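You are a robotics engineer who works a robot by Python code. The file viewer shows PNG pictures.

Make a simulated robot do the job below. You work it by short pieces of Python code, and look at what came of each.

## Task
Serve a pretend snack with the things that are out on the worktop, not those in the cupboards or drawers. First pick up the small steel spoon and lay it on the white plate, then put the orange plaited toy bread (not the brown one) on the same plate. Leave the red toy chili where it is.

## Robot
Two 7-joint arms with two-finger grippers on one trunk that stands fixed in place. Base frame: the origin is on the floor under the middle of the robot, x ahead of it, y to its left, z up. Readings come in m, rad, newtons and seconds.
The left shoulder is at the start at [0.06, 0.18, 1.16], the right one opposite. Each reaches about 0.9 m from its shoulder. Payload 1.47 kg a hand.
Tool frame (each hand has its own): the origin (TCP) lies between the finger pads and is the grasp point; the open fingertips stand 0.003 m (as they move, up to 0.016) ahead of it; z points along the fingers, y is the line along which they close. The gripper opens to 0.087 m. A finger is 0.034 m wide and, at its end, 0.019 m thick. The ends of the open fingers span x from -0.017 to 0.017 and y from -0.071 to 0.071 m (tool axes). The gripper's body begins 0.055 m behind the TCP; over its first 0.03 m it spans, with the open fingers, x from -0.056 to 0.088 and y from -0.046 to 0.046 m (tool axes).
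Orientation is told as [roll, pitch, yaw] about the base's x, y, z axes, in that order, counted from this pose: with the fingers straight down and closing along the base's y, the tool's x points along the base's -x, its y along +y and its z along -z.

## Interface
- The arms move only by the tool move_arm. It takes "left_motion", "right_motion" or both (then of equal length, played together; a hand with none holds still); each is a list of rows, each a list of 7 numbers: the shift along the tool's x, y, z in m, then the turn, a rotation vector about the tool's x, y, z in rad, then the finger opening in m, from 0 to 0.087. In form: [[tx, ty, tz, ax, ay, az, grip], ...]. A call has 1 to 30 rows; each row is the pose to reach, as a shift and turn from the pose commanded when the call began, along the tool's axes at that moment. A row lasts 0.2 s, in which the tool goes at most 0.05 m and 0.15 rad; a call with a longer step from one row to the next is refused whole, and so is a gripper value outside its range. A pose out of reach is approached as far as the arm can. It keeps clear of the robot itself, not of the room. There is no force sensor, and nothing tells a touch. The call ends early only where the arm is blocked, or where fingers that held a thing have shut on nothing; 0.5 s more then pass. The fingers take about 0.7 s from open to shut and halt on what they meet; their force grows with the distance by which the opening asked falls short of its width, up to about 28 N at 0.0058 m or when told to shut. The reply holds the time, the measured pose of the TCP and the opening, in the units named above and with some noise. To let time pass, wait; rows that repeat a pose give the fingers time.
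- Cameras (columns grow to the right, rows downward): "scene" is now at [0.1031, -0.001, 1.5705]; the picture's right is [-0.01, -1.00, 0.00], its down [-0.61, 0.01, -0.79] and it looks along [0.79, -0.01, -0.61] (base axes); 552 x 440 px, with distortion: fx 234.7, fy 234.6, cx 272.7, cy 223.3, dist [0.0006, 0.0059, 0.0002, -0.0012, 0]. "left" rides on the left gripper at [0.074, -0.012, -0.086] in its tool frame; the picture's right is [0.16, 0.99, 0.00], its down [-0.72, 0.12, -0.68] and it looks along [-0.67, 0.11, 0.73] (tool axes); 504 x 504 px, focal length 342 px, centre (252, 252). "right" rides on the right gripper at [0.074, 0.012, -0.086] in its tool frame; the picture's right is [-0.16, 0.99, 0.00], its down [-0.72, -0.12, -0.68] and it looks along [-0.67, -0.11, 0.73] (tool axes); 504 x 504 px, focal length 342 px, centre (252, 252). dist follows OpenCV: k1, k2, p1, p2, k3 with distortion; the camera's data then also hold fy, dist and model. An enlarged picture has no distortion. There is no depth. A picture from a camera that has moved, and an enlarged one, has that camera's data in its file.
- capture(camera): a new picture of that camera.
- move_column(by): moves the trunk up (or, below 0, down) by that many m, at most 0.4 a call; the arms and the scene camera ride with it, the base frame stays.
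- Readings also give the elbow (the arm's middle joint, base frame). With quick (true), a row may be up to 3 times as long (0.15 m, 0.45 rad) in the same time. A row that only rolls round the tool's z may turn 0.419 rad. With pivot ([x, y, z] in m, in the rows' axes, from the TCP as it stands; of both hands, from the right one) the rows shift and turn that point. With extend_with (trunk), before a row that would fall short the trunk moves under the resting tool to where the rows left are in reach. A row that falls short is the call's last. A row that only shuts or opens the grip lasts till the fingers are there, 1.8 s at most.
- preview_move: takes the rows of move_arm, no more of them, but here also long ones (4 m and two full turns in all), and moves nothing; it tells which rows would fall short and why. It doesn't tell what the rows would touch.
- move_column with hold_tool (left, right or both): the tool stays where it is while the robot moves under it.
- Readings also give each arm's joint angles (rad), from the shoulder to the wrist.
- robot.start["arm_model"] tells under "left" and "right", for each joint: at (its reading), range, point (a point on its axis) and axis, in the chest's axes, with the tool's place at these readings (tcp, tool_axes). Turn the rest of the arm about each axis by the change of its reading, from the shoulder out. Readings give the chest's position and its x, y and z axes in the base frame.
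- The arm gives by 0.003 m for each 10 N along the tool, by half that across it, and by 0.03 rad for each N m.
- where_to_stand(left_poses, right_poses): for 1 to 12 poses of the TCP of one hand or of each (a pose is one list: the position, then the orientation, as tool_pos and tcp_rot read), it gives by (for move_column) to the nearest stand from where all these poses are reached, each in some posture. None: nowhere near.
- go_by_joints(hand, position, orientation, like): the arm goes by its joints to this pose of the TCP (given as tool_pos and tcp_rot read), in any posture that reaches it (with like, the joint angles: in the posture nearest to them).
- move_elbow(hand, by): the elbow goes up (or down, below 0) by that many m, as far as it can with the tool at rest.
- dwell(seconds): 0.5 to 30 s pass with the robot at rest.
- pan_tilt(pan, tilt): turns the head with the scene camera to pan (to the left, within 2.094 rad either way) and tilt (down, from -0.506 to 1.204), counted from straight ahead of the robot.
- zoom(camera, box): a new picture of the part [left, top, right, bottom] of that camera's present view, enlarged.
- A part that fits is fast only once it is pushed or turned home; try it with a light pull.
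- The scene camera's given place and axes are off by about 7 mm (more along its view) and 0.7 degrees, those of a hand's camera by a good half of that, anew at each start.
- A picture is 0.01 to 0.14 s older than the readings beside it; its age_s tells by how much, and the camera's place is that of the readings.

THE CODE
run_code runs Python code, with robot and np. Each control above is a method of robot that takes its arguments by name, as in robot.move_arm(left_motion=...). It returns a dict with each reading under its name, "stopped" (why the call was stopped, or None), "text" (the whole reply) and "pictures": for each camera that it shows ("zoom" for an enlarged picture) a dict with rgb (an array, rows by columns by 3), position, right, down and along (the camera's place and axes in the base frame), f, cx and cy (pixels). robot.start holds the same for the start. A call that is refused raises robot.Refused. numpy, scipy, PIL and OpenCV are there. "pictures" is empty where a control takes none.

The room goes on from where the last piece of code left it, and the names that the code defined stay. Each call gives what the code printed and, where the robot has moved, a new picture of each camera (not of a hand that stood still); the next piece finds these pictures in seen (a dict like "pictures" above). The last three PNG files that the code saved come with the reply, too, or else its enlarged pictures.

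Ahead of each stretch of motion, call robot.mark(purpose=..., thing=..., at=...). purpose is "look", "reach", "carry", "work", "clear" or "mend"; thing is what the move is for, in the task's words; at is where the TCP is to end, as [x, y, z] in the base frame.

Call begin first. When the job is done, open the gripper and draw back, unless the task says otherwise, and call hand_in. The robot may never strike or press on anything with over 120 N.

Request:
begin()

```text
The code runs in /workdir/runs/start0.
t: 0.0
left_tool_pos: [0.4762, 0.1254, 1.1802]
left_tcp_rot: [-0.002, 0.001, 0.0]
left_finger_gap: 0.0867
left_joint angles: [-0.258, 0.281, 0.033, 1.892, -0.387, 1.105, 0.492]
left_elbow: [0.1927, 0.2623, 1.4919]
right_tool_pos: [0.4803, -0.2836, 1.1922]
right_tcp_rot: [0.0, -0.002, 0.0]
right_finger_gap: 0.0867
right_joint angles: [-0.023, 0.171, -0.082, 1.829, -0.37, 1.147, 0.096]
right_elbow: [0.1612, -0.3005, 1.4919]
trunk travel left (down, up): [-0.16, 0.07]
chest position: [0.0305, 0.0005, 1.16]
chest axes: [[1.0, 0.0, 0.0], [0.0, 1.0, 0.0], [0.0, 0.0, 1.0]]
head pan, tilt: [-0.01, 0.654]
at 0 s; pictures: scene, right, left
```

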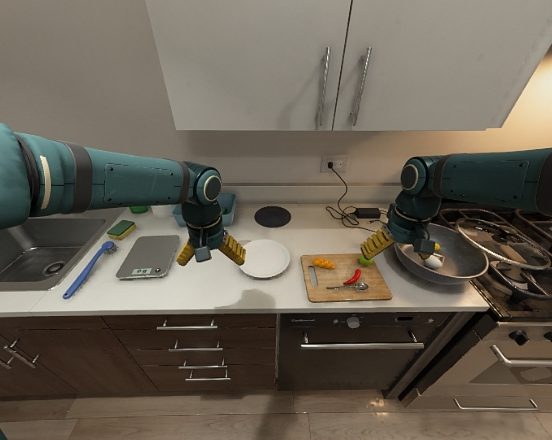

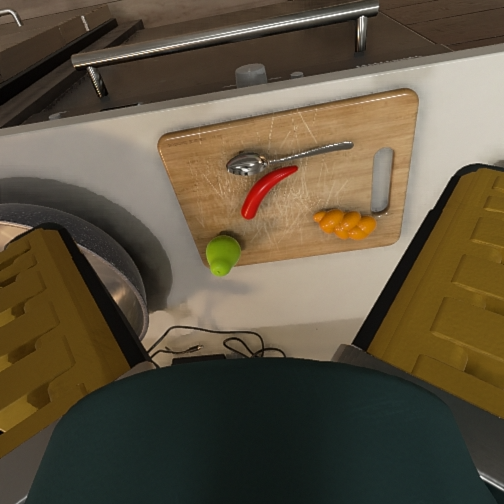

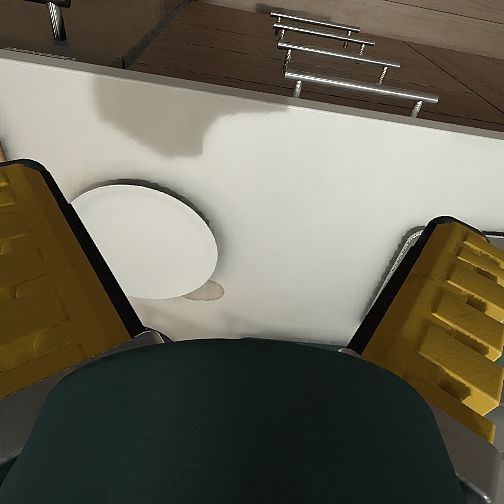

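```python
import numpy as np
from PIL import Image
print(robot.start.keys())
for k,p in robot.start['pictures'].items():
    print(k,{a:b for a,b in p.items() if a!='rgb'})
z1=robot.zoom(camera='scene',box=[290,225,410,321])['pictures']['zoom']
z2=robot.zoom(camera='scene',box=[205,205,325,301])['pictures']['zoom']
z3=robot.zoom(camera='right',box=[190,90,410,310])['pictures']['zoom']
for z in (z1,z2,z3): print({a:b for a,b in z.items() if a!='rgb'}, z['rgb'].shape)
```

```text
dict_keys(['stopped', 'text', 't', 'left_tool_pos', 'left_tcp_rot', 'left_finger_gap', 'left_joint angles', 'left_elbow', 'right_tool_pos', 'right_tcp_rot', 'right_finger_gap', 'right_joint angles', 'right_elbow', 'trunk travel left (down, up)', 'chest position', 'chest axes', 'head pan, tilt', 'pictures', 'arm_model'])
scene {'position': array([ 1.0310e-01, -1.0000e-03,  1.5705e+00]), 'right': array([-0.0109, -0.9999,  0.    ]), 'down': array([-0.6083,  0.0067, -0.7937]), 'along': array([ 0.7936, -0.0087, -0.6084]), 'f': 234.7, 'cx': 272.7, 'cy': 223.3, 'fy': 234.6, 'dist': array([ 0.0006,  0.0059,  0.0002, -0.0012,  0.    ]), 'model': 'radial', 'age_s': 0.037}
right {'position': array([ 0.405 , -0.2725,  1.2791]), 'right': array([ 1.573e-01,  9.875e-01, -1.000e-04]), 'down': array([ 0.7244, -0.1153,  0.6797]), 'along': array([ 0.6713, -0.1069, -0.7335]), 'f': 342.1, 'cx': 252.0, 'cy': 252.0, 'age_s': 0.046}
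left {'position': array([0.4043, 0.1123, 1.2666]), 'right': array([-0.1584,  0.9873,  0.002 ]), 'down': array([0.7226, 0.1145, 0.6817]), 'along': array([ 0.6729,  0.1094, -0.7316]), 'f': 342.1, 'cx': 252.0, 'cy': 252.0, 'age_s': 0.041}
{'position': array([ 1.0310e-01, -1.0000e-03,  1.5705e+00]), 'right': array([-0.0109, -0.9999,  0.    ]), 'down': array([-0.6083,  0.0067, -0.7937]), 'along': array([ 0.7936, -0.0087, -0.6084]), 'f': 1077.8, 'cx': -79.4, 'cy': -6.9, 'age_s': 0.037} (443, 552, 3)
{'position': array([ 1.0310e-01, -1.0000e-03,  1.5705e+00]), 'right': array([-0.0109, -0.9999,  0.    ]), 'down': array([-0.6083,  0.0067, -0.7937]), 'along': array([ 0.7936, -0.0087, -0.6084]), 'f': 1079.9, 'cx': 311.0, 'cy': 84.6, 'age_s': 0.037} (443, 552, 3)
{'position': array([ 0.405 , -0.2725,  1.2791]), 'right': array([ 1.573e-01,  9.875e-01, -1.000e-04]), 'down': array([ 0.7244, -0.1153,  0.6797]), 'along': array([ 0.6713, -0.1069, -0.7335]), 'f': 783.6, 'cx': 142.0, 'cy': 371.1, 'age_s': 0.046} (504, 504, 3)
at 0 s; pictures: 002_zoom.png, 003_zoom.png, 004_zoom.png
```

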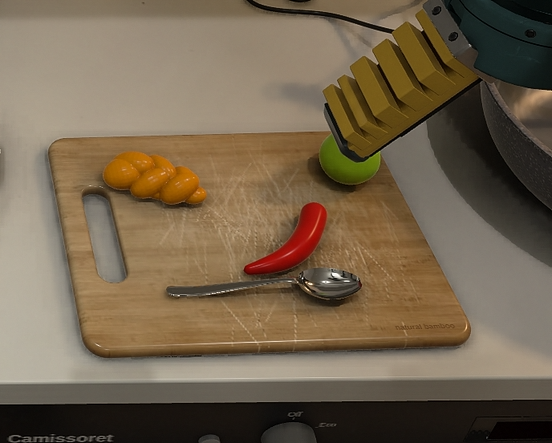

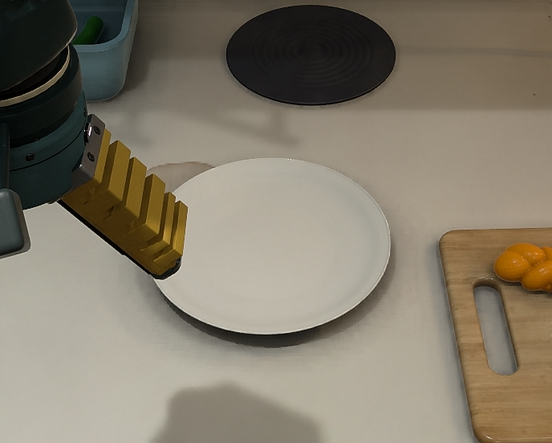

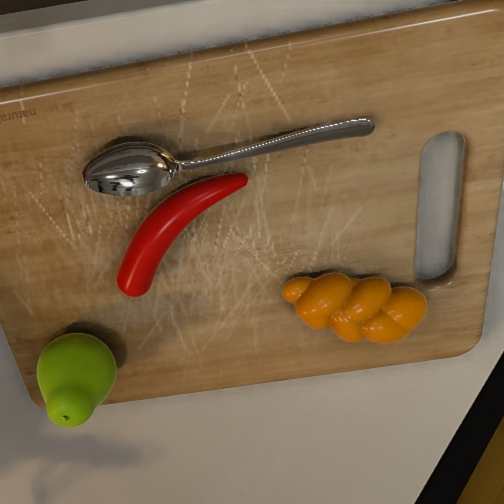

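```python
def ray(p,u,v):
    d=p['along']+p['right']*(u-p['cx'])/p['f']+p['down']*(v-p['cy'])/p.get('fy',p['f'])
    return np.array(p['position']),d/np.linalg.norm(d)
def tri(*obs):
    A=np.zeros((3,3));b=np.zeros(3);rs=[]
    for p,u,v in obs:
        o,d=ray(p,u,v);M=np.eye(3)-np.outer(d,d);A+=M;b+=M@o;rs.append((o,M))
    x=np.linalg.solve(A,b)
    return x.round(4),[round(float(np.linalg.norm(M@(x-o))),4) for o,M in rs]
def onz(p,u,v,z):
    o,d=ray(p,u,v);return (o+d*(z-o[2])/d[2]).round(4)
def proj(p,X):
    r=np.array(X)-p['position'];zz=r@p['along']
    return np.array([p['cx']+p['f']*(r@p['right'])/zz,p['cy']+p['f']*(r@p['down'])/zz])
for n,a,b in [('handle end',(166,292),(375,126)),('bowl tip',(362,285),(83,177)),('neck',(296,280),(180,165)),('chili tip',(244,270),(248,179)),('bread nub',(198,196),(295,290)),('bread L end',(103,175),(427,308)),('slot near',(113,283),(447,131)),('slot far',(95,186),(434,286))]:
    print(n,tri((z1,*a),(z3,*b)))
z4=robot.zoom(camera='scene',box=[50,170,250,330])['pictures']['zoom']
z5=robot.zoom(camera='scene',box=[370,180,530,308])['pictures']['zoom']
z6=robot.zoom(camera='left',box=[40,140,250,350])['pictures']['zoom']
```

```text
handle end (array([ 0.5946, -0.1866,  0.9154]), [0.0006, 0.0006])
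bowl tip (array([ 0.6011, -0.3341,  0.9125]), [0.001, 0.001])
neck (array([ 0.5986, -0.2829,  0.921 ]), [0.0018, 0.0018])
chili tip (array([ 0.6156, -0.2498,  0.9127]), [0.0009, 0.0009])
bread nub (array([ 0.6855, -0.2288,  0.9187]), [0.0005, 0.0005])
bread L end (array([ 0.7052, -0.1551,  0.9238]), [0.0014, 0.0014])
slot near (array([ 0.6055, -0.1499,  0.9114]), [0.0011, 0.0011])
slot far (array([ 0.6993, -0.1489,  0.9148]), [0.0004, 0.0004])
at 0 s; pictures: 005_zoom.png, 006_zoom.png, 007_zoom.png
```

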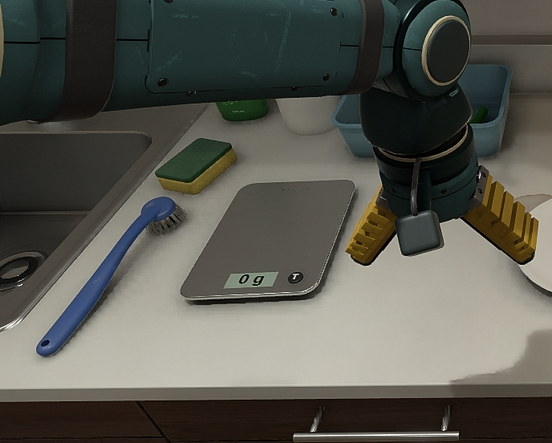

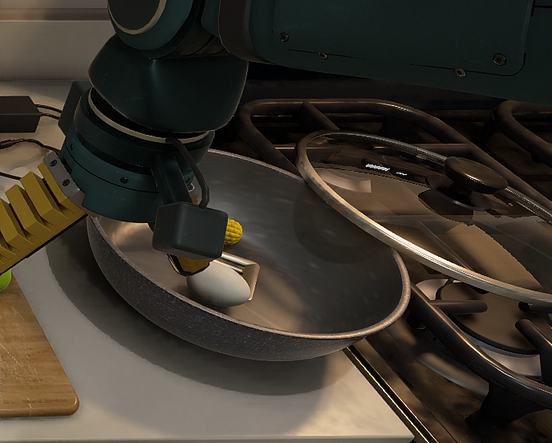

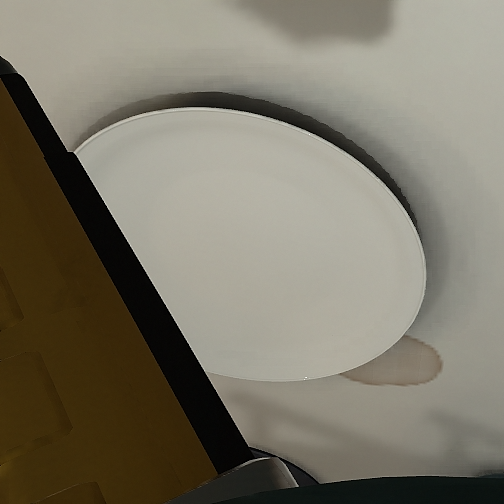

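```python
import cv2
from scipy.optimize import least_squares
from scipy.spatial.transform import Rotation as Rot
a=[(275,158),(320,165),(360,186),(385,217),(390,243),(378,282),(345,313),(300,331),(265,334),(220,328),(180,308),(158,284),(180,188),(215,167)]
b=[(80,150),(130,118),(200,107),(270,118),(340,152),(395,203),(426,270),(413,322),(370,360),(305,379),(260,381),(215,373)]
def res(q):
    r=[]
    for p,pts in((z2,a),(z6,b)):
        for u,v in pts:
            o,d=ray(p,u,v);X=o+d*(q[2]-o[2])/d[2]
            r.append(np.hypot(X[0]-q[0],X[1]-q[1])-q[3])
    return r
s=least_squares(res,[.7,.03,.92,.1]);print(s.x,np.abs(s.fun).max())
print(robot.start['arm_model']['right'])
# stain, counter edge
S=robot.start['pictures']
for z in(.89,.9,.91):
    print(z,onz(z1,100,380,z),onz(z1,500,378,z),onz(S['right'],100,116,z),onz(S['right'],450,62,z),onz(S['left'],100,75,z),onz(S['left'],450,131,z))
z7=robot.zoom(camera='scene',box=[310,250,390,314])['pictures']['zoom']
z8=robot.zoom(camera='right',box=[220,100,360,240])['pictures']['zoom']
z9=robot.zoom(camera='scene',box=[165,180,255,252])['pictures']['zoom']
```

```text
[0.70930194 0.02420957 0.9540381  0.09471849] 0.004725075709642104
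{'at': [-0.02234, 0.17174, -0.08186, 1.82998, -0.36966, 1.14616, 0.09669], 'range': [[-2.25147, 2.25147], [-1.46608, 2.05949], [-2.56563, 2.56563], [0.03491, 2.56563], [-2.86234, 2.86234], [-2.00713, 2.00713], [-3.00197, 3.00197]], 'point': [[0.03, -0.1229, -0.1556], [0.03, -0.1797, 0.0], [0.0487, -0.2162, 0.1012], [0.1291, -0.3013, 0.3306], [0.2423, -0.3039, 0.3182], [0.4495, -0.2838, 0.2241], [0.4495, -0.2838, 0.1541]], 'axis': [[0.0, 0.3429, -0.9394], [-0.0224, 0.9391, 0.3428], [0.1708, -0.3343, 0.9269], [0.0582, 0.9425, 0.3292], [0.907, 0.0879, -0.412], [-0.0965, 0.9953, 0.0], [0.0, 0.0, -1.0]], 'slides': [False, False, False, False, False, False, False], 'tcp': [0.4495, -0.2838, 0.0317], 'tool_axes': [[-1.0, 0.0001, 0.0], [0.0001, 1.0, 0.0], [0.0, 0.0, -1.0]]}
0.89 [ 0.5399 -0.1326  0.89  ] [ 0.5384 -0.416   0.89  ] [ 0.5265 -0.4663  0.89  ] [ 0.5311 -0.0874  0.89  ] [ 0.5325 -0.0225  0.89  ] [0.5305 0.3605 0.89  ]
0.9 [ 0.5335 -0.1306  0.9   ] [ 0.532  -0.4099  0.9   ] [ 0.5234 -0.4613  0.9   ] [ 0.5278 -0.0921  0.9   ] [ 0.5291 -0.0189  0.9   ] [0.5272 0.3539 0.9   ]
0.91 [ 0.5271 -0.1287  0.91  ] [ 0.5256 -0.4038  0.91  ] [ 0.5203 -0.4563  0.91  ] [ 0.5246 -0.0969  0.91  ] [ 0.5257 -0.0154  0.91  ] [0.5238 0.3473 0.91  ]
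at 0 s; pictures: 008_zoom.png, 009_zoom.png, 010_zoom.png
```

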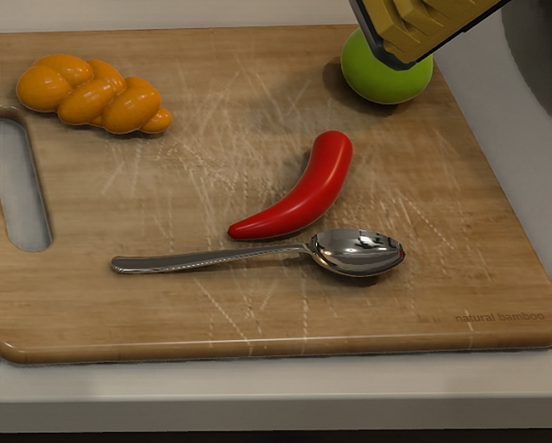

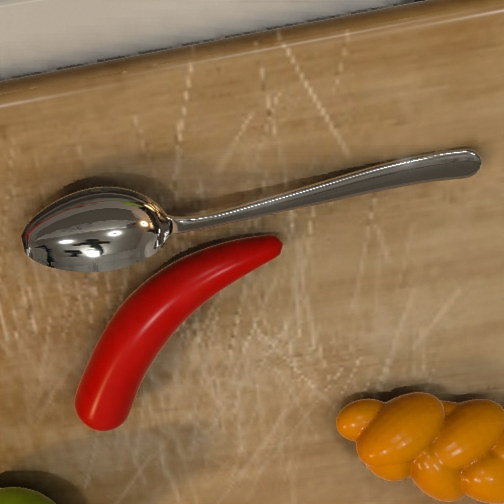

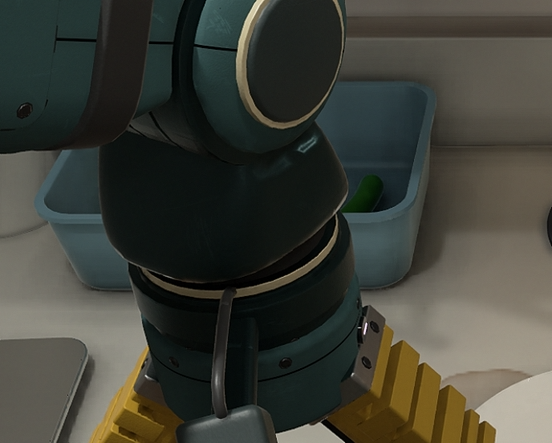

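```python
R0=np.diag([-1.,1,-1])
def Rm(rpy): return Rot.from_euler('xyz',rpy).as_matrix()@R0
cmd={'p':np.array([0.4800,-0.2833,1.1917]),'R':Rm([0,0,0]),'g':0.087}
def rows_of(poses):
    out=[]
    for p,R,g in poses:
        t=cmd['R'].T@(np.array(p)-cmd['p']);rv=Rot.from_matrix(cmd['R'].T@R).as_rotvec()
        out.append([float(x) for x in (*t,*rv,g)])
    return out
def ease(n,a=0.3):
    t=np.linspace(0,1,1001);v=np.clip(np.minimum(t,1-t)/a,0,1);s=np.cumsum(v);s=(s-s[0])/(s[-1]-s[0])
    return np.interp(np.arange(1,n+1)/n,t,s)
def bez(P,n):
    P=np.array(P,float);from math import comb
    t=np.linspace(0,1,600);k=len(P)-1
    C=sum(comb(k,i)*((1-t)**(k-i)*t**i)[:,None]*P[i] for i in range(k+1))
    L=np.r_[0,np.cumsum(np.linalg.norm(np.diff(C,axis=0),axis=1))]
    s=ease(n);return np.stack([np.interp(s*L[-1],L,C[:,j]) for j in range(3)],1),s
def path(ctrl,rpy,g,n,rs=(0,1),gs=(0,1)):
    pts,s=bez([cmd['p']]+list(ctrl),n)
    rv=Rot.from_matrix(cmd['R'].T@Rm(rpy)).as_rotvec()
    f=lambda x,ab:float(np.clip((x-ab[0])/(ab[1]-ab[0]),0,1))
    return [(p,cmd['R']@Rot.from_rotvec(rv*f(x,rs)).as_matrix(),cmd['g']+(g-cmd['g'])*f(x,gs)) for p,x in zip(pts,s)]
def go(poses,**k):
    r=robot.move_arm(right_motion=rows_of(poses),**k)
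    if r['stopped'] is None: cmd['p'],cmd['R'],cmd['g']=np.array(poses[-1][0]),poses[-1][1],poses[-1][2]
    print(r['text']);print('cmd',cmd['p'],cmd['g'])
    return r
Y=np.radians(92.5)
P1=path([[0.596,-0.215,1.12],[0.596,-0.215,1.0]],[0,0,Y],0.034,16)
print(robot.preview_move(right_motion=rows_of(P1))['text'])
test=[([0.596,-0.215,1.0],Rm([0,0,Y]),.03),([0.596,-0.215,.925],Rm([0,0,Y]),.03),([0.65,-0.1,1.03],Rm([0,0,Y]),.03),([0.71,0.07,.94],Rm([0,0,Y]),.03),([0.70,-0.19,.93],Rm([0,0,1.3]),.03),([0.78,0.02,.94],Rm([0,0,Y]),.03)]
print(robot.preview_move(right_motion=rows_of(test))['text'])
```

```text
every row is in reach
right hand would fall short: row 6 (row 6: the arm is stretched; short by 0.08 m and 0.122 rad; no clear posture reaches the last pose from here; with extend_with the robot looks for a place from which the rows are in reach)
at 0 s; pictures: scene
```

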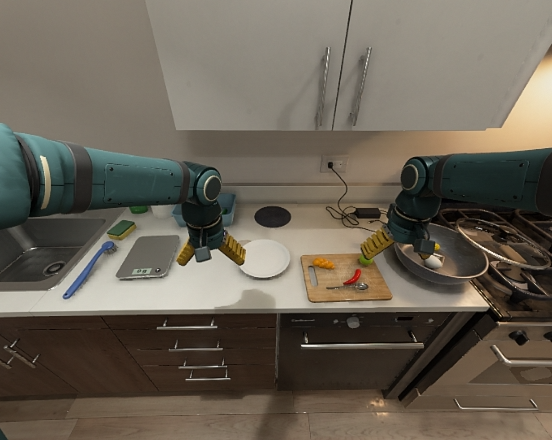

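```python
robot.mark(purpose='reach',thing='small steel spoon',at=[0.596,-0.215,0.928])
r=go(P1)
```

```text
t: 3.5
left_tool_pos: [0.4763, 0.1253, 1.1802]
left_tcp_rot: [-0.002, 0.001, 0.0]
left_finger_gap: 0.0867
left_joint angles: [-0.258, 0.281, 0.033, 1.892, -0.387, 1.105, 0.492]
left_elbow: [0.1927, 0.2623, 1.4919]
right_tool_pos: [0.5947, -0.2161, 1.0001]
right_tcp_rot: [0.003, 0.001, 1.611]
right_finger_gap: 0.0362
right_joint angles: [0.155, 0.726, 0.162, 1.618, -0.606, 0.892, -1.236]
right_elbow: [0.327, -0.297, 1.3806]
right joints allow a turn about the tool's z of: [5.411, -2.094]
trunk travel left (down, up): [-0.16, 0.07]
chest position: [0.0306, 0.0005, 1.16]
chest axes: [[1.0, 0.0, -0.0001], [0.0, 1.0, 0.0], [0.0001, 0.0, 1.0]]
head pan, tilt: [-0.01, 0.654]
cmd [ 0.596 -0.215  1.   ] 0.034
at 4 s; pictures: scene, right
```

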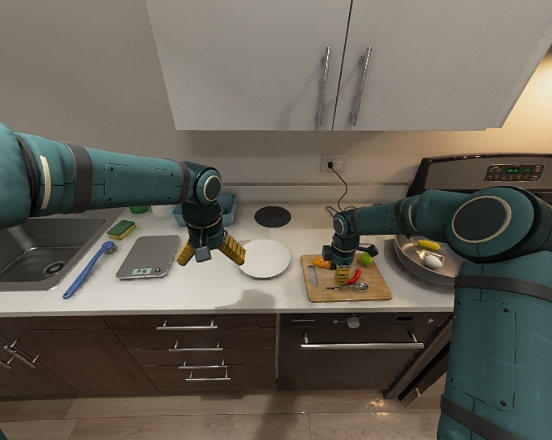

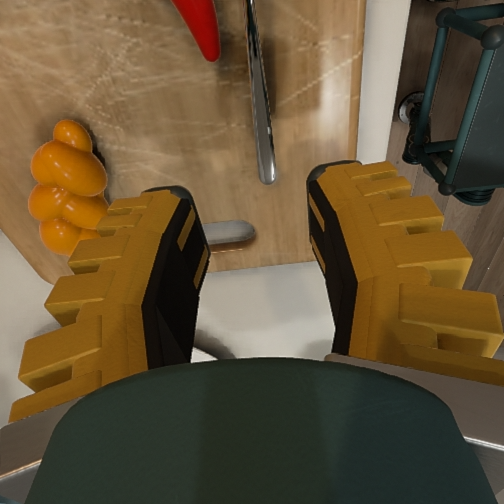

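```python
A=seen['right'];print({a:b for a,b in A.items() if a!='rgb'})
a1=robot.zoom(camera='right',box=[110,0,390,280])['pictures']['zoom']
a2=robot.zoom(camera='right',box=[0,100,170,270])['pictures']['zoom']
a3=robot.zoom(camera='scene',box=[295,230,395,310])['pictures']['zoom']
```

```text
{'position': array([ 0.5864, -0.292 ,  1.0878]), 'right': array([-0.9929,  0.1183,  0.0033]), 'down': array([0.0892, 0.7299, 0.6777]), 'along': array([ 0.0778,  0.6733, -0.7354]), 'f': 342.1, 'cx': 252.0, 'cy': 252.0, 'age_s': 0.041}
at 4 s; pictures: 016_zoom.png, 017_zoom.png, 018_zoom.png
```

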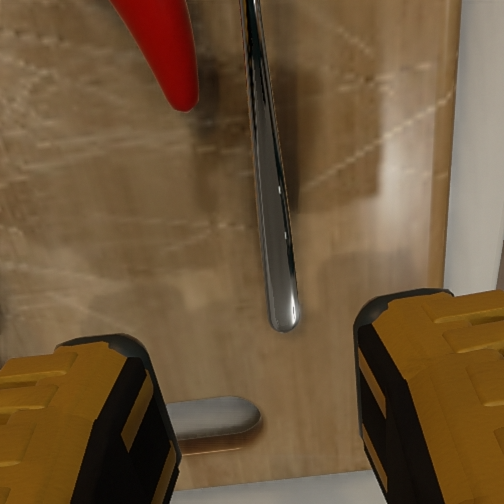

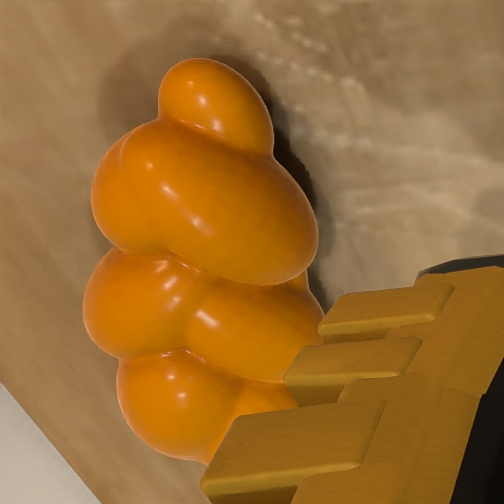

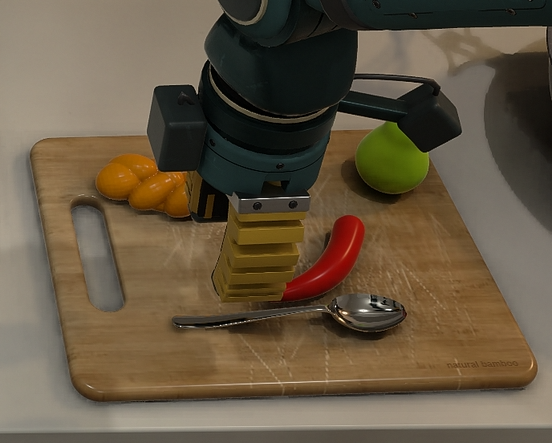

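```python
for n,o in [('handle end',[(z8,481,161),(a1,285,331),(z7,111,264)]),('chili tip',[(z8,283,246),(a1,185,111),(z7,228,232)]),('nub',[(z8,358,421),(a2,212,115),(z7,156,121)])]:
    print(n,tri(*o[:2]),tri(*o[1:]),tri(*o))
def ortho(p,z,x0,x1,y0,y1,res=0.0003):
    xs=np.arange(x1,x0,-res);ys=np.arange(y1,y0,-res)
    X,Yy=np.meshgrid(xs,ys,indexing='ij');Pn=np.stack([X,Yy,np.full_like(X,z)],-1)-p['position']
    zz=Pn@p['along'];u=p['cx']+p['f']*(Pn@p['right'])/zz;v=p['cy']+p['f']*(Pn@p['down'])/zz
    return cv2.remap(np.ascontiguousarray(p['rgb']),u.astype('f4'),v.astype('f4'),cv2.INTER_CUBIC)
ims=[ortho(p,0.91,0.54,0.67,-0.29,-0.13) for p in (z3,a1,z7)]
Image.fromarray(np.vstack(ims)).save('o.png')
```

```text
handle end (array([ 0.5894, -0.1894,  0.922 ]), [0.001, 0.001]) (array([ 0.5906, -0.1867,  0.9193]), [0.0024, 0.0024]) (array([ 0.5909, -0.1872,  0.9194]), [0.0009, 0.0025, 0.0025])
chili tip (array([ 0.6083, -0.2523,  0.9226]), [0.0021, 0.0021]) (array([ 0.6106, -0.2503,  0.9166]), [0.0035, 0.0035]) (array([ 0.611 , -0.2503,  0.9174]), [0.0011, 0.0039, 0.0031])
nub (array([ 0.6858, -0.2279,  0.9204]), [0.0003, 0.0003]) (array([ 0.6864, -0.2273,  0.9182]), [0.0008, 0.0008]) (array([ 0.6866, -0.2275,  0.9183]), [0.0005, 0.0007, 0.001])
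at 4 s; pictures: o.png
```

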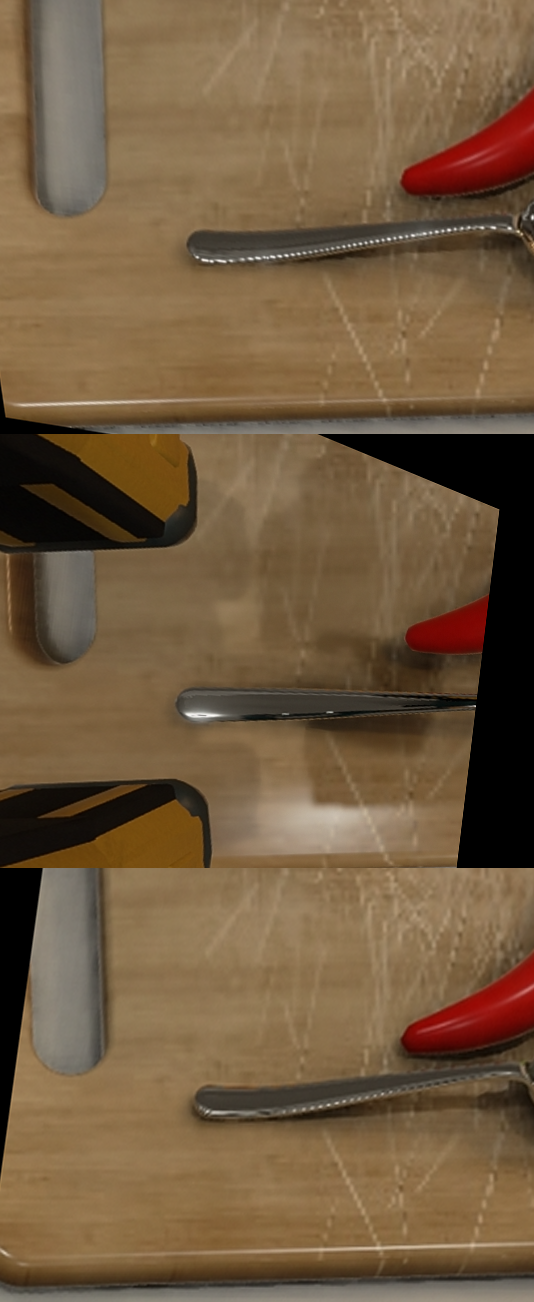

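```python
a4=robot.zoom(camera='right',box=[0,0,220,220])['pictures']['zoom']
f1=robot.zoom(camera='right',box=[40,170,230,360])['pictures']['zoom']
f2=robot.zoom(camera='right',box=[295,150,495,350])['pictures']['zoom']
def hp(im):
    g=cv2.cvtColor(im,cv2.COLOR_RGB2GRAY).astype('f4');return cv2.GaussianBlur(g,(0,0),1.2)-cv2.GaussianBlur(g,(0,0),7)
def wood(im):
    h=cv2.cvtColor(im,cv2.COLOR_RGB2HSV);return (h[...,0]>10)&(h[...,0]<23)&(h[...,1]>50)&(h[...,1]<165)&(h[...,2]>70)
def match(pa,pb,z=0.914,box=(0.552,0.73,-0.38,-0.13),res=0.0003,w=26,sr=26,th=0.7):
    ia,ib=ortho(pa,z,*box,res),ortho(pb,z,*box,res);ga,gb=hp(ia),hp(ib);ma,mb=wood(ia),wood(ib);out=[]
    c=cv2.goodFeaturesToTrack(ga,300,0.02,22,mask=cv2.erode((ma&mb).astype('u1'),np.ones((2*w+1,2*w+1),'u1')),blockSize=15)
    if c is None: return out
    for u,v in c[:,0].astype(int):
        if min(u,v)<w+sr or u>=ga.shape[1]-w-sr or v>=ga.shape[0]-w-sr: continue
        m=cv2.matchTemplate(gb[v-w-sr:v+w+sr+1,u-w-sr:u+w+sr+1],ga[v-w:v+w+1,u-w:u+w+1],cv2.TM_CCOEFF_NORMED)
        _,mx,_,(du,dv)=cv2.minMaxLoc(m)
        if mx<th: continue
        Xa=[box[1]-v*res,box[3]-u*res,z];Xb=[box[1]-(v+dv-sr)*res,box[3]-(u+du-sr)*res,z]
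        out.append((pa,proj(pa,Xa),pb,proj(pb,Xb),np.round(Xa[:2],3),np.round(np.subtract(Xb,Xa)[:2]*1000,1),round(mx,2)))
    return out
for p in (z3,z8,a1,a2,a4,f1,f2,A,S['right']): p['cam']='right'
for p in (z1,z2,z7,a3,S['scene']): p['cam']='scene'
z6['cam']='left';S['left']['cam']='left'
M=[]
for n,pa,pb in [('z3-a1',z3,a1),('z3-a4',z3,a4),('z3-z7',z3,z7),('z7-a1',z7,a1),('z7-a4',z7,a4)]:
    m=match(pa,pb);M+=m;print(n,len(m));print([(tuple(x[4].tolist()),tuple(x[5].tolist()),x[6]) for x in m[:12]])
```

```text
z3-a1 31
[((0.609, -0.222), (-3.6, -1.2), 0.73), ((0.643, -0.26), (-2.1, -3.3), 0.74), ((0.634, -0.211), (-2.1, -0.6), 0.78), ((0.635, -0.258), (-2.1, -3.3), 0.94), ((0.645, -0.245), (-1.5, -2.4), 0.94), ((0.663, -0.201), (-0.3, -0.3), 0.85), ((0.652, -0.237), (-1.5, -2.1), 0.87), ((0.637, -0.246), (-2.1, -2.4), 0.95), ((0.643, -0.253), (-1.5, -2.7), 0.89), ((0.62, -0.216), (-2.7, -0.9), 0.87), ((0.631, -0.2), (-2.1, -0.3), 0.71), ((0.654, -0.23), (-1.2, -1.5), 0.72)]
z3-a4 47
[((0.664, -0.248), (-0.6, -2.4), 0.93), ((0.669, -0.236), (-0.3, -1.8), 0.89), ((0.663, -0.226), (-0.6, -1.2), 0.82), ((0.654, -0.257), (-1.2, -3.0), 0.92), ((0.657, -0.249), (-0.9, -2.7), 0.93), ((0.645, -0.263), (-1.8, -3.3), 0.92), ((0.663, -0.24), (-0.6, -2.1), 0.9), ((0.646, -0.256), (-1.5, -3.0), 0.91), ((0.671, -0.244), (-0.3, -2.4), 0.89), ((0.666, -0.217), (-0.3, -0.9), 0.9), ((0.655, -0.241), (-0.9, -2.1), 0.93), ((0.649, -0.248), (-1.5, -2.4), 0.92)]
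z3-z7 137
[((0.617, -0.358), (1.2, 6.0), 0.98), ((0.626, -0.356), (0.9, 6.0), 0.95), ((0.664, -0.248), (0.3, 3.0), 0.97), ((0.669, -0.236), (0.3, 2.7), 0.94), ((0.572, -0.279), (3.0, 3.3), 0.95), ((0.663, -0.226), (0.3, 2.4), 0.96), ((0.654, -0.257), (0.6, 3.0), 0.96), ((0.657, -0.249), (0.6, 3.0), 0.96), ((0.645, -0.263), (0.9, 3.3), 0.96), ((0.647, -0.269), (0.6, 3.3), 0.95), ((0.571, -0.234), (3.0, 2.1), 0.98), ((0.634, -0.343), (0.9, 5.7), 0.97)]
z7-a1 28
[((0.635, -0.255), (-3.3, -6.3), 0.87), ((0.636, -0.209), (-3.3, -2.4), 0.73), ((0.646, -0.242), (-2.4, -5.1), 0.87), ((0.662, -0.206), (-1.2, -2.1), 0.86), ((0.622, -0.215), (-4.5, -3.0), 0.82), ((0.638, -0.243), (-3.3, -5.1), 0.91), ((0.655, -0.202), (-1.2, -2.1), 0.77), ((0.653, -0.233), (-1.8, -4.8), 0.81), ((0.663, -0.199), (-0.9, -2.1), 0.73), ((0.629, -0.244), (-3.9, -5.1), 0.89), ((0.653, -0.211), (-1.5, -2.4), 0.77), ((0.632, -0.227), (-3.6, -3.6), 0.94)]
z7-a4 36
[((0.664, -0.246), (-0.9, -5.4), 0.88), ((0.654, -0.253), (-1.8, -6.0), 0.85), ((0.669, -0.233), (-0.6, -4.5), 0.8), ((0.657, -0.245), (-1.2, -5.4), 0.84), ((0.664, -0.224), (-0.9, -3.6), 0.77), ((0.644, -0.258), (-2.7, -6.6), 0.85), ((0.663, -0.237), (-0.9, -4.8), 0.81), ((0.671, -0.241), (-0.3, -5.1), 0.81), ((0.666, -0.216), (-0.6, -3.0), 0.88), ((0.647, -0.25), (-2.1, -5.7), 0.81), ((0.659, -0.259), (-1.5, -6.6), 0.82), ((0.658, -0.228), (-0.9, -3.9), 0.78)]
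at 4 s; pictures: 019_zoom.png, 020_zoom.png, 021_zoom.png
```

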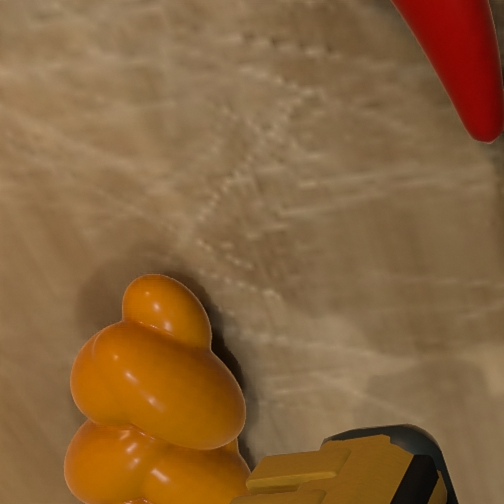

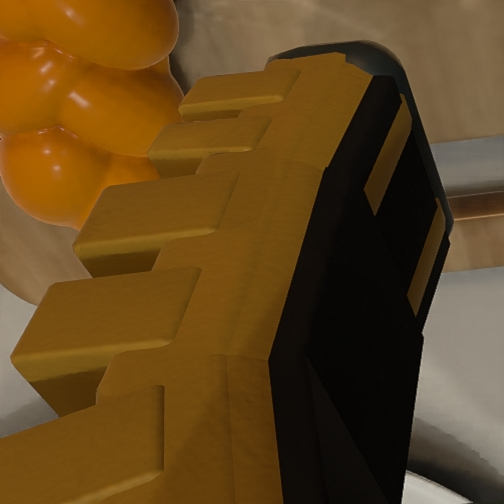

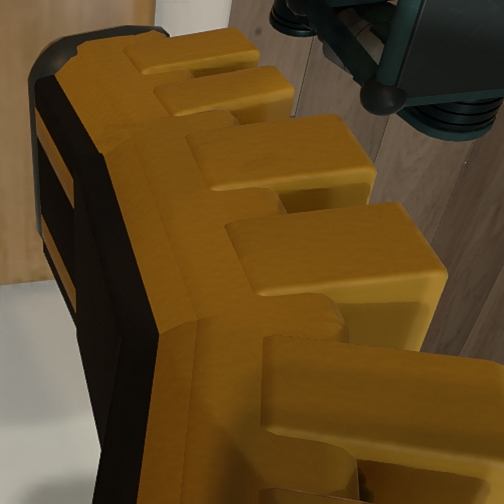

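```python
def corr(p,q):
    i={'right':0,'scene':6,'left':12}[p['cam']]
    B=np.stack([p['right'],p['down'],p['along']],1);B2=B@Rot.from_rotvec(q[i+3:i+6]).as_matrix()
    d={k:v for k,v in p.items()};d['position']=p['position']+B@q[i:i+3];d['right'],d['down'],d['along']=B2.T
    return d
def onz_(p,uv,z):
    o,d=ray(p,*uv);return o+d*(z-o[2])/d[2]
TA=(np.array(r['right_tool_pos']),Rm(r['right_tcp_rot']))
sym=[((270,358),(159,334)),((326,168),(104,153)),((374,77),(55,76)),((375,214),(73,206)),((364,190),(73,180)),((416,315),(76,314)),((401,96),(36,108))]
def symres(q,show=False):
    out=[]
    for ua,ub in sym:
        oa,da=ray(corr(f1,q),*ua);ob,db=ray(corr(f2,q),*ub)
        oa=TA[1].T@(oa-TA[0]);ob=TA[1].T@(ob-TA[0])*[1,-1,1];da=TA[1].T@da;db=TA[1].T@db*[1,-1,1]
        n=np.cross(da,db);out.append((ob-oa)@n/np.linalg.norm(n))
        t=np.linalg.lstsq(np.stack([da,-db],1),ob-oa,rcond=None)[0]
        if show: print((oa+da*t[0]).round(4),round(out[-1],4))
    return out
def resid(q,ws=1):
    cache={};out=[]
    def C(p):
        if id(p) not in cache: cache[id(p)]=corr(p,q)
        return cache[id(p)]
    for pa,ua,pb,ub,*_ in M:
        out+=list((onz_(C(pa),ua,q[18])-onz_(C(pb),ub,q[18]))[:2]/0.0007)
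    out+=[ws*x/0.0003 for x in symres(q)]
    sig=[.003]*3+[.005]*3+[.005,.005,.009]+[.009]*3+[.003]*3+[.005]*3
    return np.r_[out,q[:18]/sig]
symres(np.zeros(19),True)
for ws in(0,1):
    s=least_squares(resid,np.r_[np.zeros(18),.914],loss='soft_l1',args=(ws,),x_scale=0.003);Q=s.x
    print(Q.round(4),np.sqrt(np.diag(np.linalg.inv(s.jac.T@s.jac))).round(4)[[0,1,2,18]],np.std(s.fun[:2*len(M)])*0.7)
symres(Q,True)
c=lambda p:corr(p,Q)
for n,o in [('handle end',[(c(z8),481,161),(c(a1),285,331),(c(z7),111,264)]),('chili tip',[(c(z8),283,246),(c(a1),185,111),(c(z7),228,232)]),('nub',[(c(z8),358,421),(c(a2),212,115),(c(z7),156,121)])]:
    print(n,tri(*o[:2]),tri(*o))
```

```text
[ 0.0119 -0.0269 -0.0328] 0.0001
[ 0.0121 -0.0269 -0.0045] -0.0002
[ 0.0127 -0.0236  0.013 ] -0.0
[ 0.0046 -0.0231 -0.0052] -0.0005
[ 0.0088 -0.0231 -0.0055] -0.0006
[-0.0145 -0.0232 -0.0051] -0.0001
[ 0.0095 -0.0207  0.0124] 0.0009
[-1.000e-03  3.000e-03  4.000e-03  1.400e-03  1.700e-03  3.500e-03
  3.300e-03 -1.300e-03  8.000e-04  3.400e-03  6.300e-03 -1.500e-03
 -0.000e+00  0.000e+00  0.000e+00  0.000e+00  0.000e+00  0.000e+00
  9.286e-01] [0.001  0.003  0.0032 0.0044] 0.14135444343588552
[-1.400e-03  2.900e-03  4.100e-03  1.100e-03  3.100e-03  3.000e-03
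  3.800e-03 -1.300e-03  2.000e-04  3.500e-03  5.100e-03 -1.900e-03
  0.000e+00  0.000e+00  0.000e+00  0.000e+00  0.000e+00  0.000e+00
  9.283e-01] [0.0011 0.003  0.0032 0.0044] 0.14112260259648796
[ 0.0179 -0.0225 -0.0408] 0.0002
[ 0.0175 -0.0227 -0.0164] -0.0
[ 0.0176 -0.02   -0.0011] 0.0001
[ 0.0112 -0.0195 -0.017 ] -0.0003
[ 0.0147 -0.0195 -0.0172] -0.0004
[-0.0049 -0.0195 -0.017 ] 0.0001
[ 0.015  -0.0176 -0.0017] 0.0008
handle end (array([ 0.59  , -0.1913,  0.9303]), [0.0001, 0.0001]) (array([ 0.5899, -0.1914,  0.9304]), [0.0002, 0.0001, 0.0001])
chili tip (array([ 0.6074, -0.2519,  0.9325]), [0.0003, 0.0003]) (array([ 0.6074, -0.2519,  0.9319]), [0.0005, 0.0001, 0.0004])
nub (array([ 0.6752, -0.2309,  0.9389]), [0.0003, 0.0003]) (array([ 0.6757, -0.2306,  0.9372]), [0.0005, 0.0008, 0.0011])
at 4 s; pictures: none, as the robot has not moved
```

```python
g1=robot.zoom(camera='scene',box=[325,258,365,290])['pictures']['zoom'];g1['cam']='scene'
g2=robot.zoom(camera='right',box=[295,150,425,280])['pictures']['zoom'];g2['cam']='right'
g3=robot.zoom(camera='right',box=[90,170,220,300])['pictures']['zoom'];g3['cam']='right'
def big(p,name,k=2,gam=0.7):
    im=(255*(p['rgb']/255.)**gam).astype('u1');Image.fromarray(cv2.resize(im,None,fx=k,fy=k,interpolation=cv2.INTER_CUBIC)).save(name)
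big(g1,'g1.png');big(g2,'g2.png');big(g3,'g3.png')
```

```text
at 4 s; pictures: g1.png, g2.png, g3.png
```

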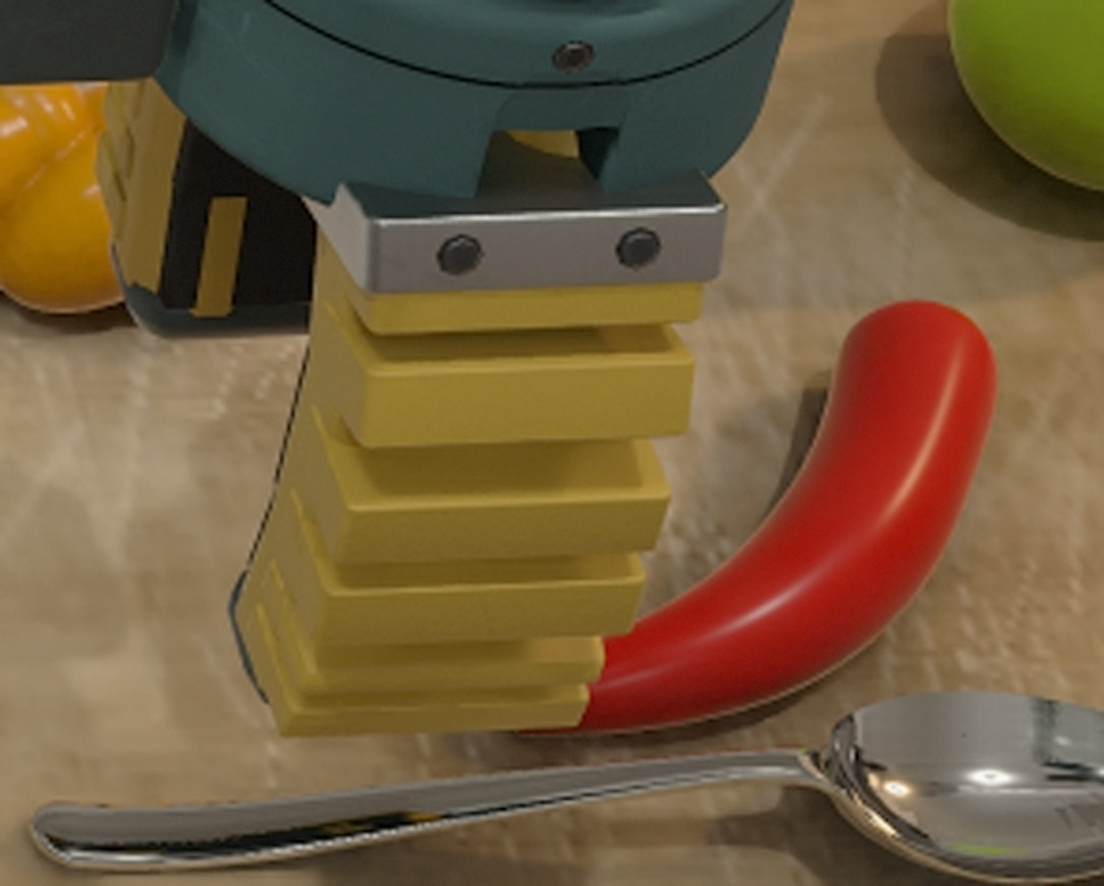

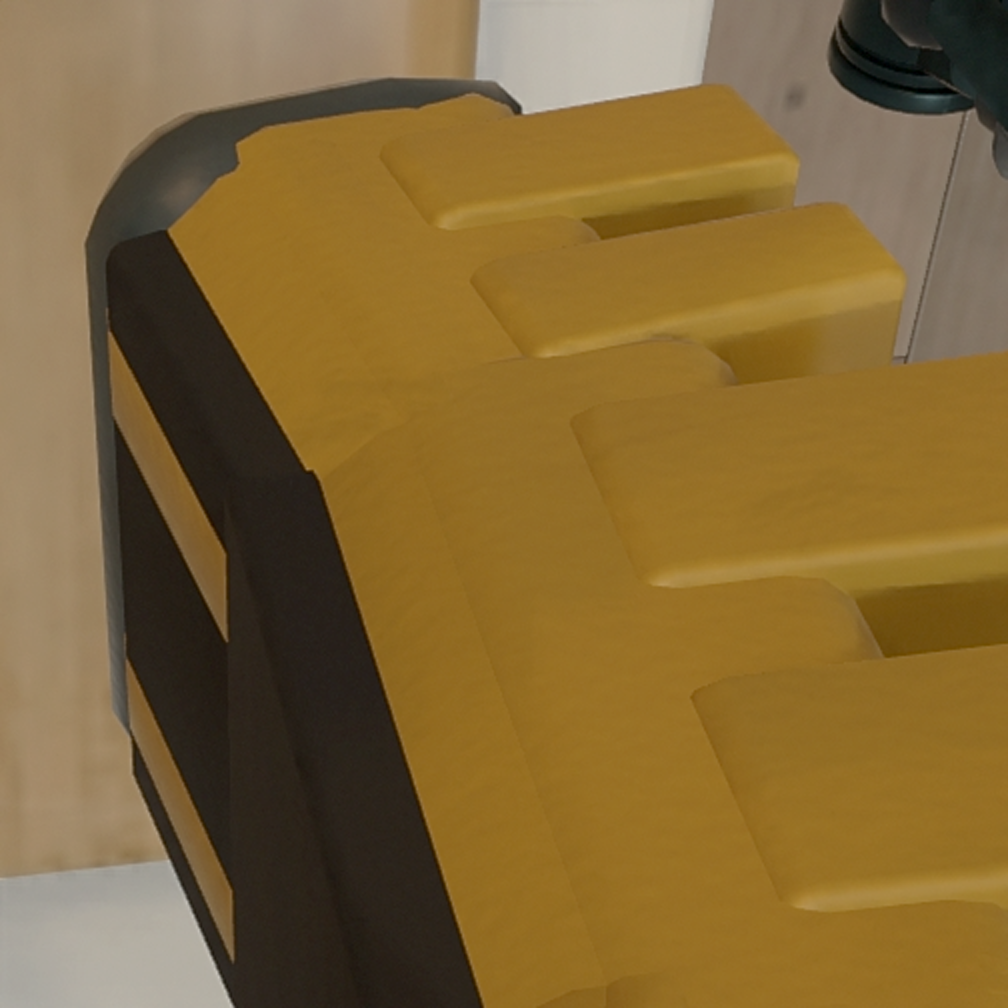

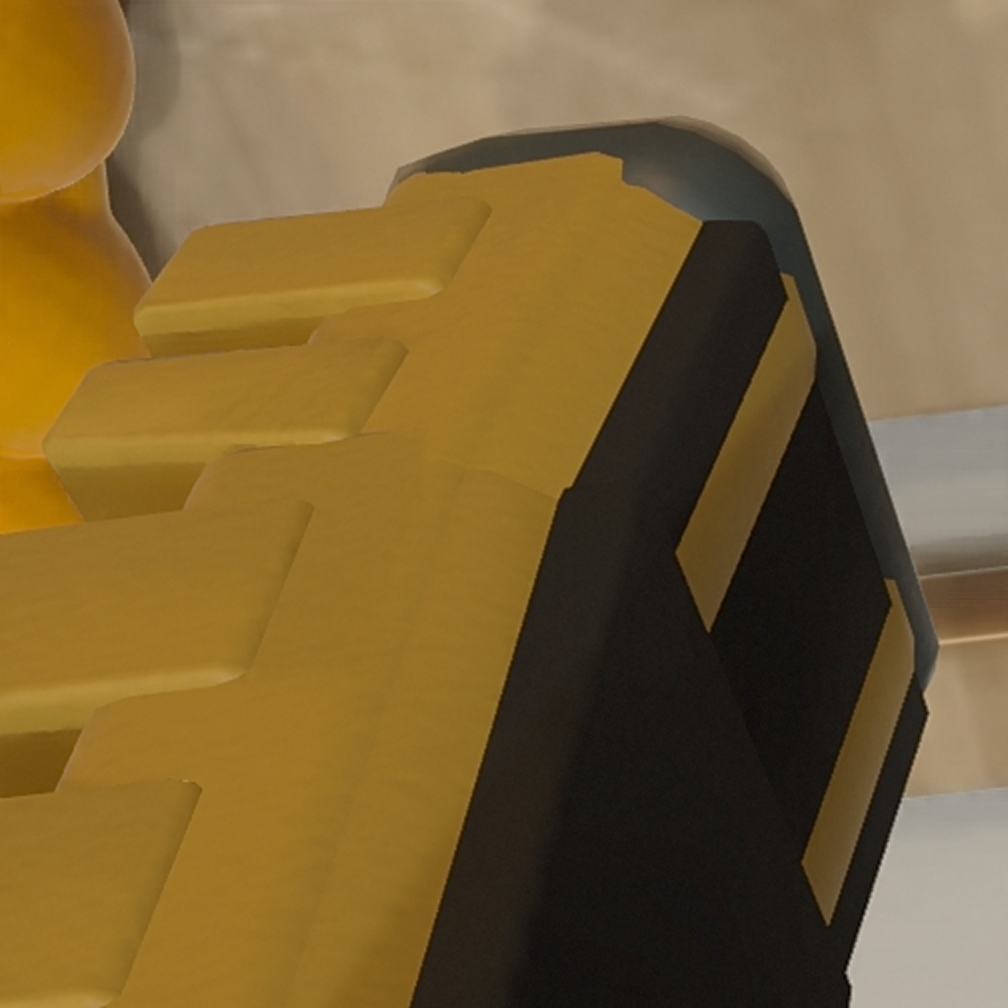

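```python
H=lambda u,v:(u/2,v/2)
F=[ # (init, [(pic,uv,sx,sy)])
([.011,.02,-.01],[(g3,H(677,552),1,-1),(g3,H(829,925),-1,-1),(g2,H(226,552),1,1),(g2,H(233,962),-1,1),(g1,H(211,198),-1,-1)]),
([.007,.02,-.01],[(g3,H(709,631),1,-1),(g3,H(803,862),-1,-1),(g2,H(227,641),1,1),(g2,H(232,892),-1,1),(g1,H(247,198),-1,-1)]),
([.017,.045,0],[(g2,H(796,160),1,1),(g3,H(137,315),1,-1),(g1,H(587,690),1,1),(g1,H(283,705),-1,1)]),
([.017,.045,-.008],[(g2,H(903,272),1,1),(g3,H(46,440),1,-1),(g1,H(603,648),1,1),(g1,H(305,665),-1,1)]),
([.017,.05,-.02],[(f2,(376,170),1,1),(f1,(74,246),1,-1),(g1,H(644,570),1,1),(g1,H(326,592),-1,1)]),
([.017,.05,-.035],[(f2,(446,272),1,1),(f1,(11,356),1,-1),(g1,H(669,492),1,1),(g1,H(348,508),-1,1)])]
def fres(q):
    out=[]
    for i,(_,obs) in enumerate(F):
        X=q[19+3*i:22+3*i]
        for p,uv,sx,sy in obs:
            W=TA[0]+TA[1]@(X*[sx,sy,1]);pc=corr(p,q)
            out+=list((proj(pc,W)-uv)/pc['f']*((W-pc['position'])@pc['along']))
    return np.array(out)
s=least_squares(lambda q:np.r_[resid(q,1),fres(q)/0.0004],np.r_[Q[:19],np.ravel([f[0] for f in F])],loss='soft_l1',x_scale=0.003);Q=s.x
print(Q[:19].round(4),np.sqrt(np.diag(np.linalg.inv(s.jac.T@s.jac))).round(4)[[0,1,2,18]],np.std(s.fun[:2*len(M)])*0.7)
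print(Q[19:].reshape(-1,3).round(4),(fres(Q)*1000).round(1))
symres(Q,True)
for n,o in [('handle end',[(c(z8),481,161),(c(a1),285,331),(c(z7),111,264)]),('chili tip',[(c(z8),283,246),(c(a1),185,111),(c(z7),228,232)]),('nub',[(c(z8),358,421),(c(a2),212,115),(c(z7),156,121)])]:
    print(n,tri(*o[:2]),tri(*o))
# handle centre line
def cross_curve(pa,uv,pb,curve):
    best=None
    cu=np.array(curve,float)
    for z in np.arange(.91,.96,.0002):
        X=onz_(pa,uv,z);u,v=proj(pb,X);e=abs(np.interp(u,cu[:,0],cu[:,1])-v)
        if best is None or e<best[0]:best=(e,X.round(4))
    return best[1]
for uv in[(284,310),(276,230),(267,150),(259,80),(250,2)]:
    print(cross_curve(c(a1),uv,c(z8),[(178,224),(220,216),(280,201),(340,186),(400,172),(440,165),(470,162)]))
print('tipcap',[ (TA[1].T@(onz_(c(g1),H(230,336),z)-TA[0])).round(4) for z in(.985,.99,.995)])
print('neck',tri((c(z8),175,225),(c(z7),308,247)),'bowl tip',tri((c(z8),23,241),(c(z7),406,253)))
```

```text
[-0.001   0.0047  0.0046  0.0053  0.0049  0.0015  0.0041 -0.0012  0.0024
  0.0027  0.0043 -0.0034  0.     -0.      0.      0.      0.      0.
  0.9293] [0.0002 0.0033 0.0036 0.0049] 0.14446188766464346
[[ 0.0104  0.0206 -0.0138]
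 [ 0.0064  0.0206 -0.0138]
 [ 0.0166  0.0422 -0.0029]
 [ 0.0164  0.0432 -0.0108]
 [ 0.0171  0.0452 -0.0257]
 [ 0.0171  0.0453 -0.0389]] [ 0.  -0.1 -0.  -0.1  0.1  0.2  0.2  0.2  0.   0.3  0.1 -0.1  0.  -0.2
  0.1  0.2  0.1  0.2 -0.1  0.1 -0.2 -0.1 -0.1 -0.1  0.2  0.1  0.4 -0.2
 -0.2  0.1 -0.   0.2  0.1  0.4 -0.2 -0.1 -0.2 -0.1 -0.1  0.2 -0.   0.6
 -0.1 -0.4 -0.  -0.1 -0.   0.2 -0.1  0.2 -0.1 -0.2]
[ 0.0144 -0.0233 -0.0396] 0.0002
[ 0.0139 -0.0236 -0.0141] -0.0001
[ 0.014  -0.0209  0.0019] 0.0
[ 0.0073 -0.0203 -0.0146] -0.0004
[ 0.011  -0.0203 -0.015 ] -0.0005
[-0.0098 -0.0204 -0.0142] 0.0
[ 0.0113 -0.0183  0.0014] 0.0008
handle end (array([ 0.5894, -0.1907,  0.9314]), [0.0002, 0.0002]) (array([ 0.5894, -0.1908,  0.9314]), [0.0002, 0.0001, 0.0001])
chili tip (array([ 0.6069, -0.251 ,  0.9337]), [0.0003, 0.0003]) (array([ 0.607, -0.251,  0.933]), [0.0005, 0.0001, 0.0004])
nub (array([ 0.6743, -0.2299,  0.94  ]), [0.0003, 0.0003]) (array([ 0.6749, -0.2296,  0.9382]), [0.0005, 0.0008, 0.0011])
[ 0.589  -0.1978  0.9316]
[ 0.5891 -0.2215  0.9328]
[ 0.5894 -0.2417  0.9362]
[ 0.5896 -0.2564  0.939 ]
[ 0.5898 -0.2701  0.9412]
tipcap [array([-0.0023, -0.0252,  0.015 ]), array([-0.0042, -0.0209,  0.01  ]), array([-0.0062, -0.0166,  0.005 ])]
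neck (array([ 0.5893, -0.2829,  0.9434]), [0.0002, 0.0002]) bowl tip (array([ 0.5881, -0.3294,  0.9409]), [0.0008, 0.0008])
at 4 s; pictures: none, as the robot has not moved
```

```python
def tray(p,uv,T=TA):
    o,d=ray(c(p),*uv);return T[1].T@(o-T[0]),T[1].T@d
for nm,p,uv in[('g2 top',g2,H(390,78)),('g2 topin',g2,H(170,122)),('g3 top',g3,H(670,117)),('g3 out',g3,H(400,168)),('g2 out',g2,H(497,82))]:
    o,d=tray(p,uv);print(nm,[(o+d*(x-o[0])/d[0]).round(4) for x in(.013,.015,.017)])
def symtri(obs,T=TA):
    A_=np.zeros((3,3));b=np.zeros(3);L=[]
    for p,uv,sx,sy in obs:
        o,d=tray(p,uv,T);o=o*[sx,sy,1];d=d*[sx,sy,1];Mm=np.eye(3)-np.outer(d,d);A_+=Mm;b+=Mm@o;L.append((o,Mm))
    x=np.linalg.solve(A_,b);return x.round(4),[round(float(np.linalg.norm(m@(x-o))),4) for o,m in L]
print('cap corner',symtri([(g3,H(938,650),-1,-1),(g3,H(790,195),1,-1),(g2,H(85,245),1,1),(g2,H(113,712),-1,1),(g1,H(160,335),-1,-1)]))
print('stripe end',symtri([(g3,H(780,272),1,-1),(g1,H(192,317),-1,-1)]))
Image.fromarray(cv2.resize((255*(S['right']['rgb'][140:400]/255.)**.6).astype('u1'),None,fx=3,fy=3,interpolation=cv2.INTER_CUBIC)).save('s.png')
```

```text
g2 top [array([0.013 , 0.0315, 0.0131]), array([0.015 , 0.0307, 0.0096]), array([0.017, 0.03 , 0.006])]
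g2 topin [array([0.013 , 0.0223, 0.0121]), array([0.015 , 0.0219, 0.0086]), array([0.017 , 0.0214, 0.0051])]
g3 top [array([ 0.013 , -0.0244,  0.0126]), array([ 0.015 , -0.0232,  0.0091]), array([ 0.017 , -0.022 ,  0.0055])]
g3 out [array([ 0.013 , -0.0364,  0.0116]), array([ 0.015 , -0.0348,  0.0081]), array([ 0.017 , -0.0331,  0.0045])]
g2 out [array([0.013 , 0.0355, 0.0116]), array([0.015 , 0.0346, 0.0081]), array([0.017 , 0.0337, 0.0046])]
cap corner (array([0.013 , 0.018 , 0.0053]), [0.0002, 0.0002, 0.0009, 0.0001, 0.0012])
stripe end (array([0.01  , 0.0193, 0.0044]), [0.0002, 0.0002])
at 4 s; pictures: s.png
```

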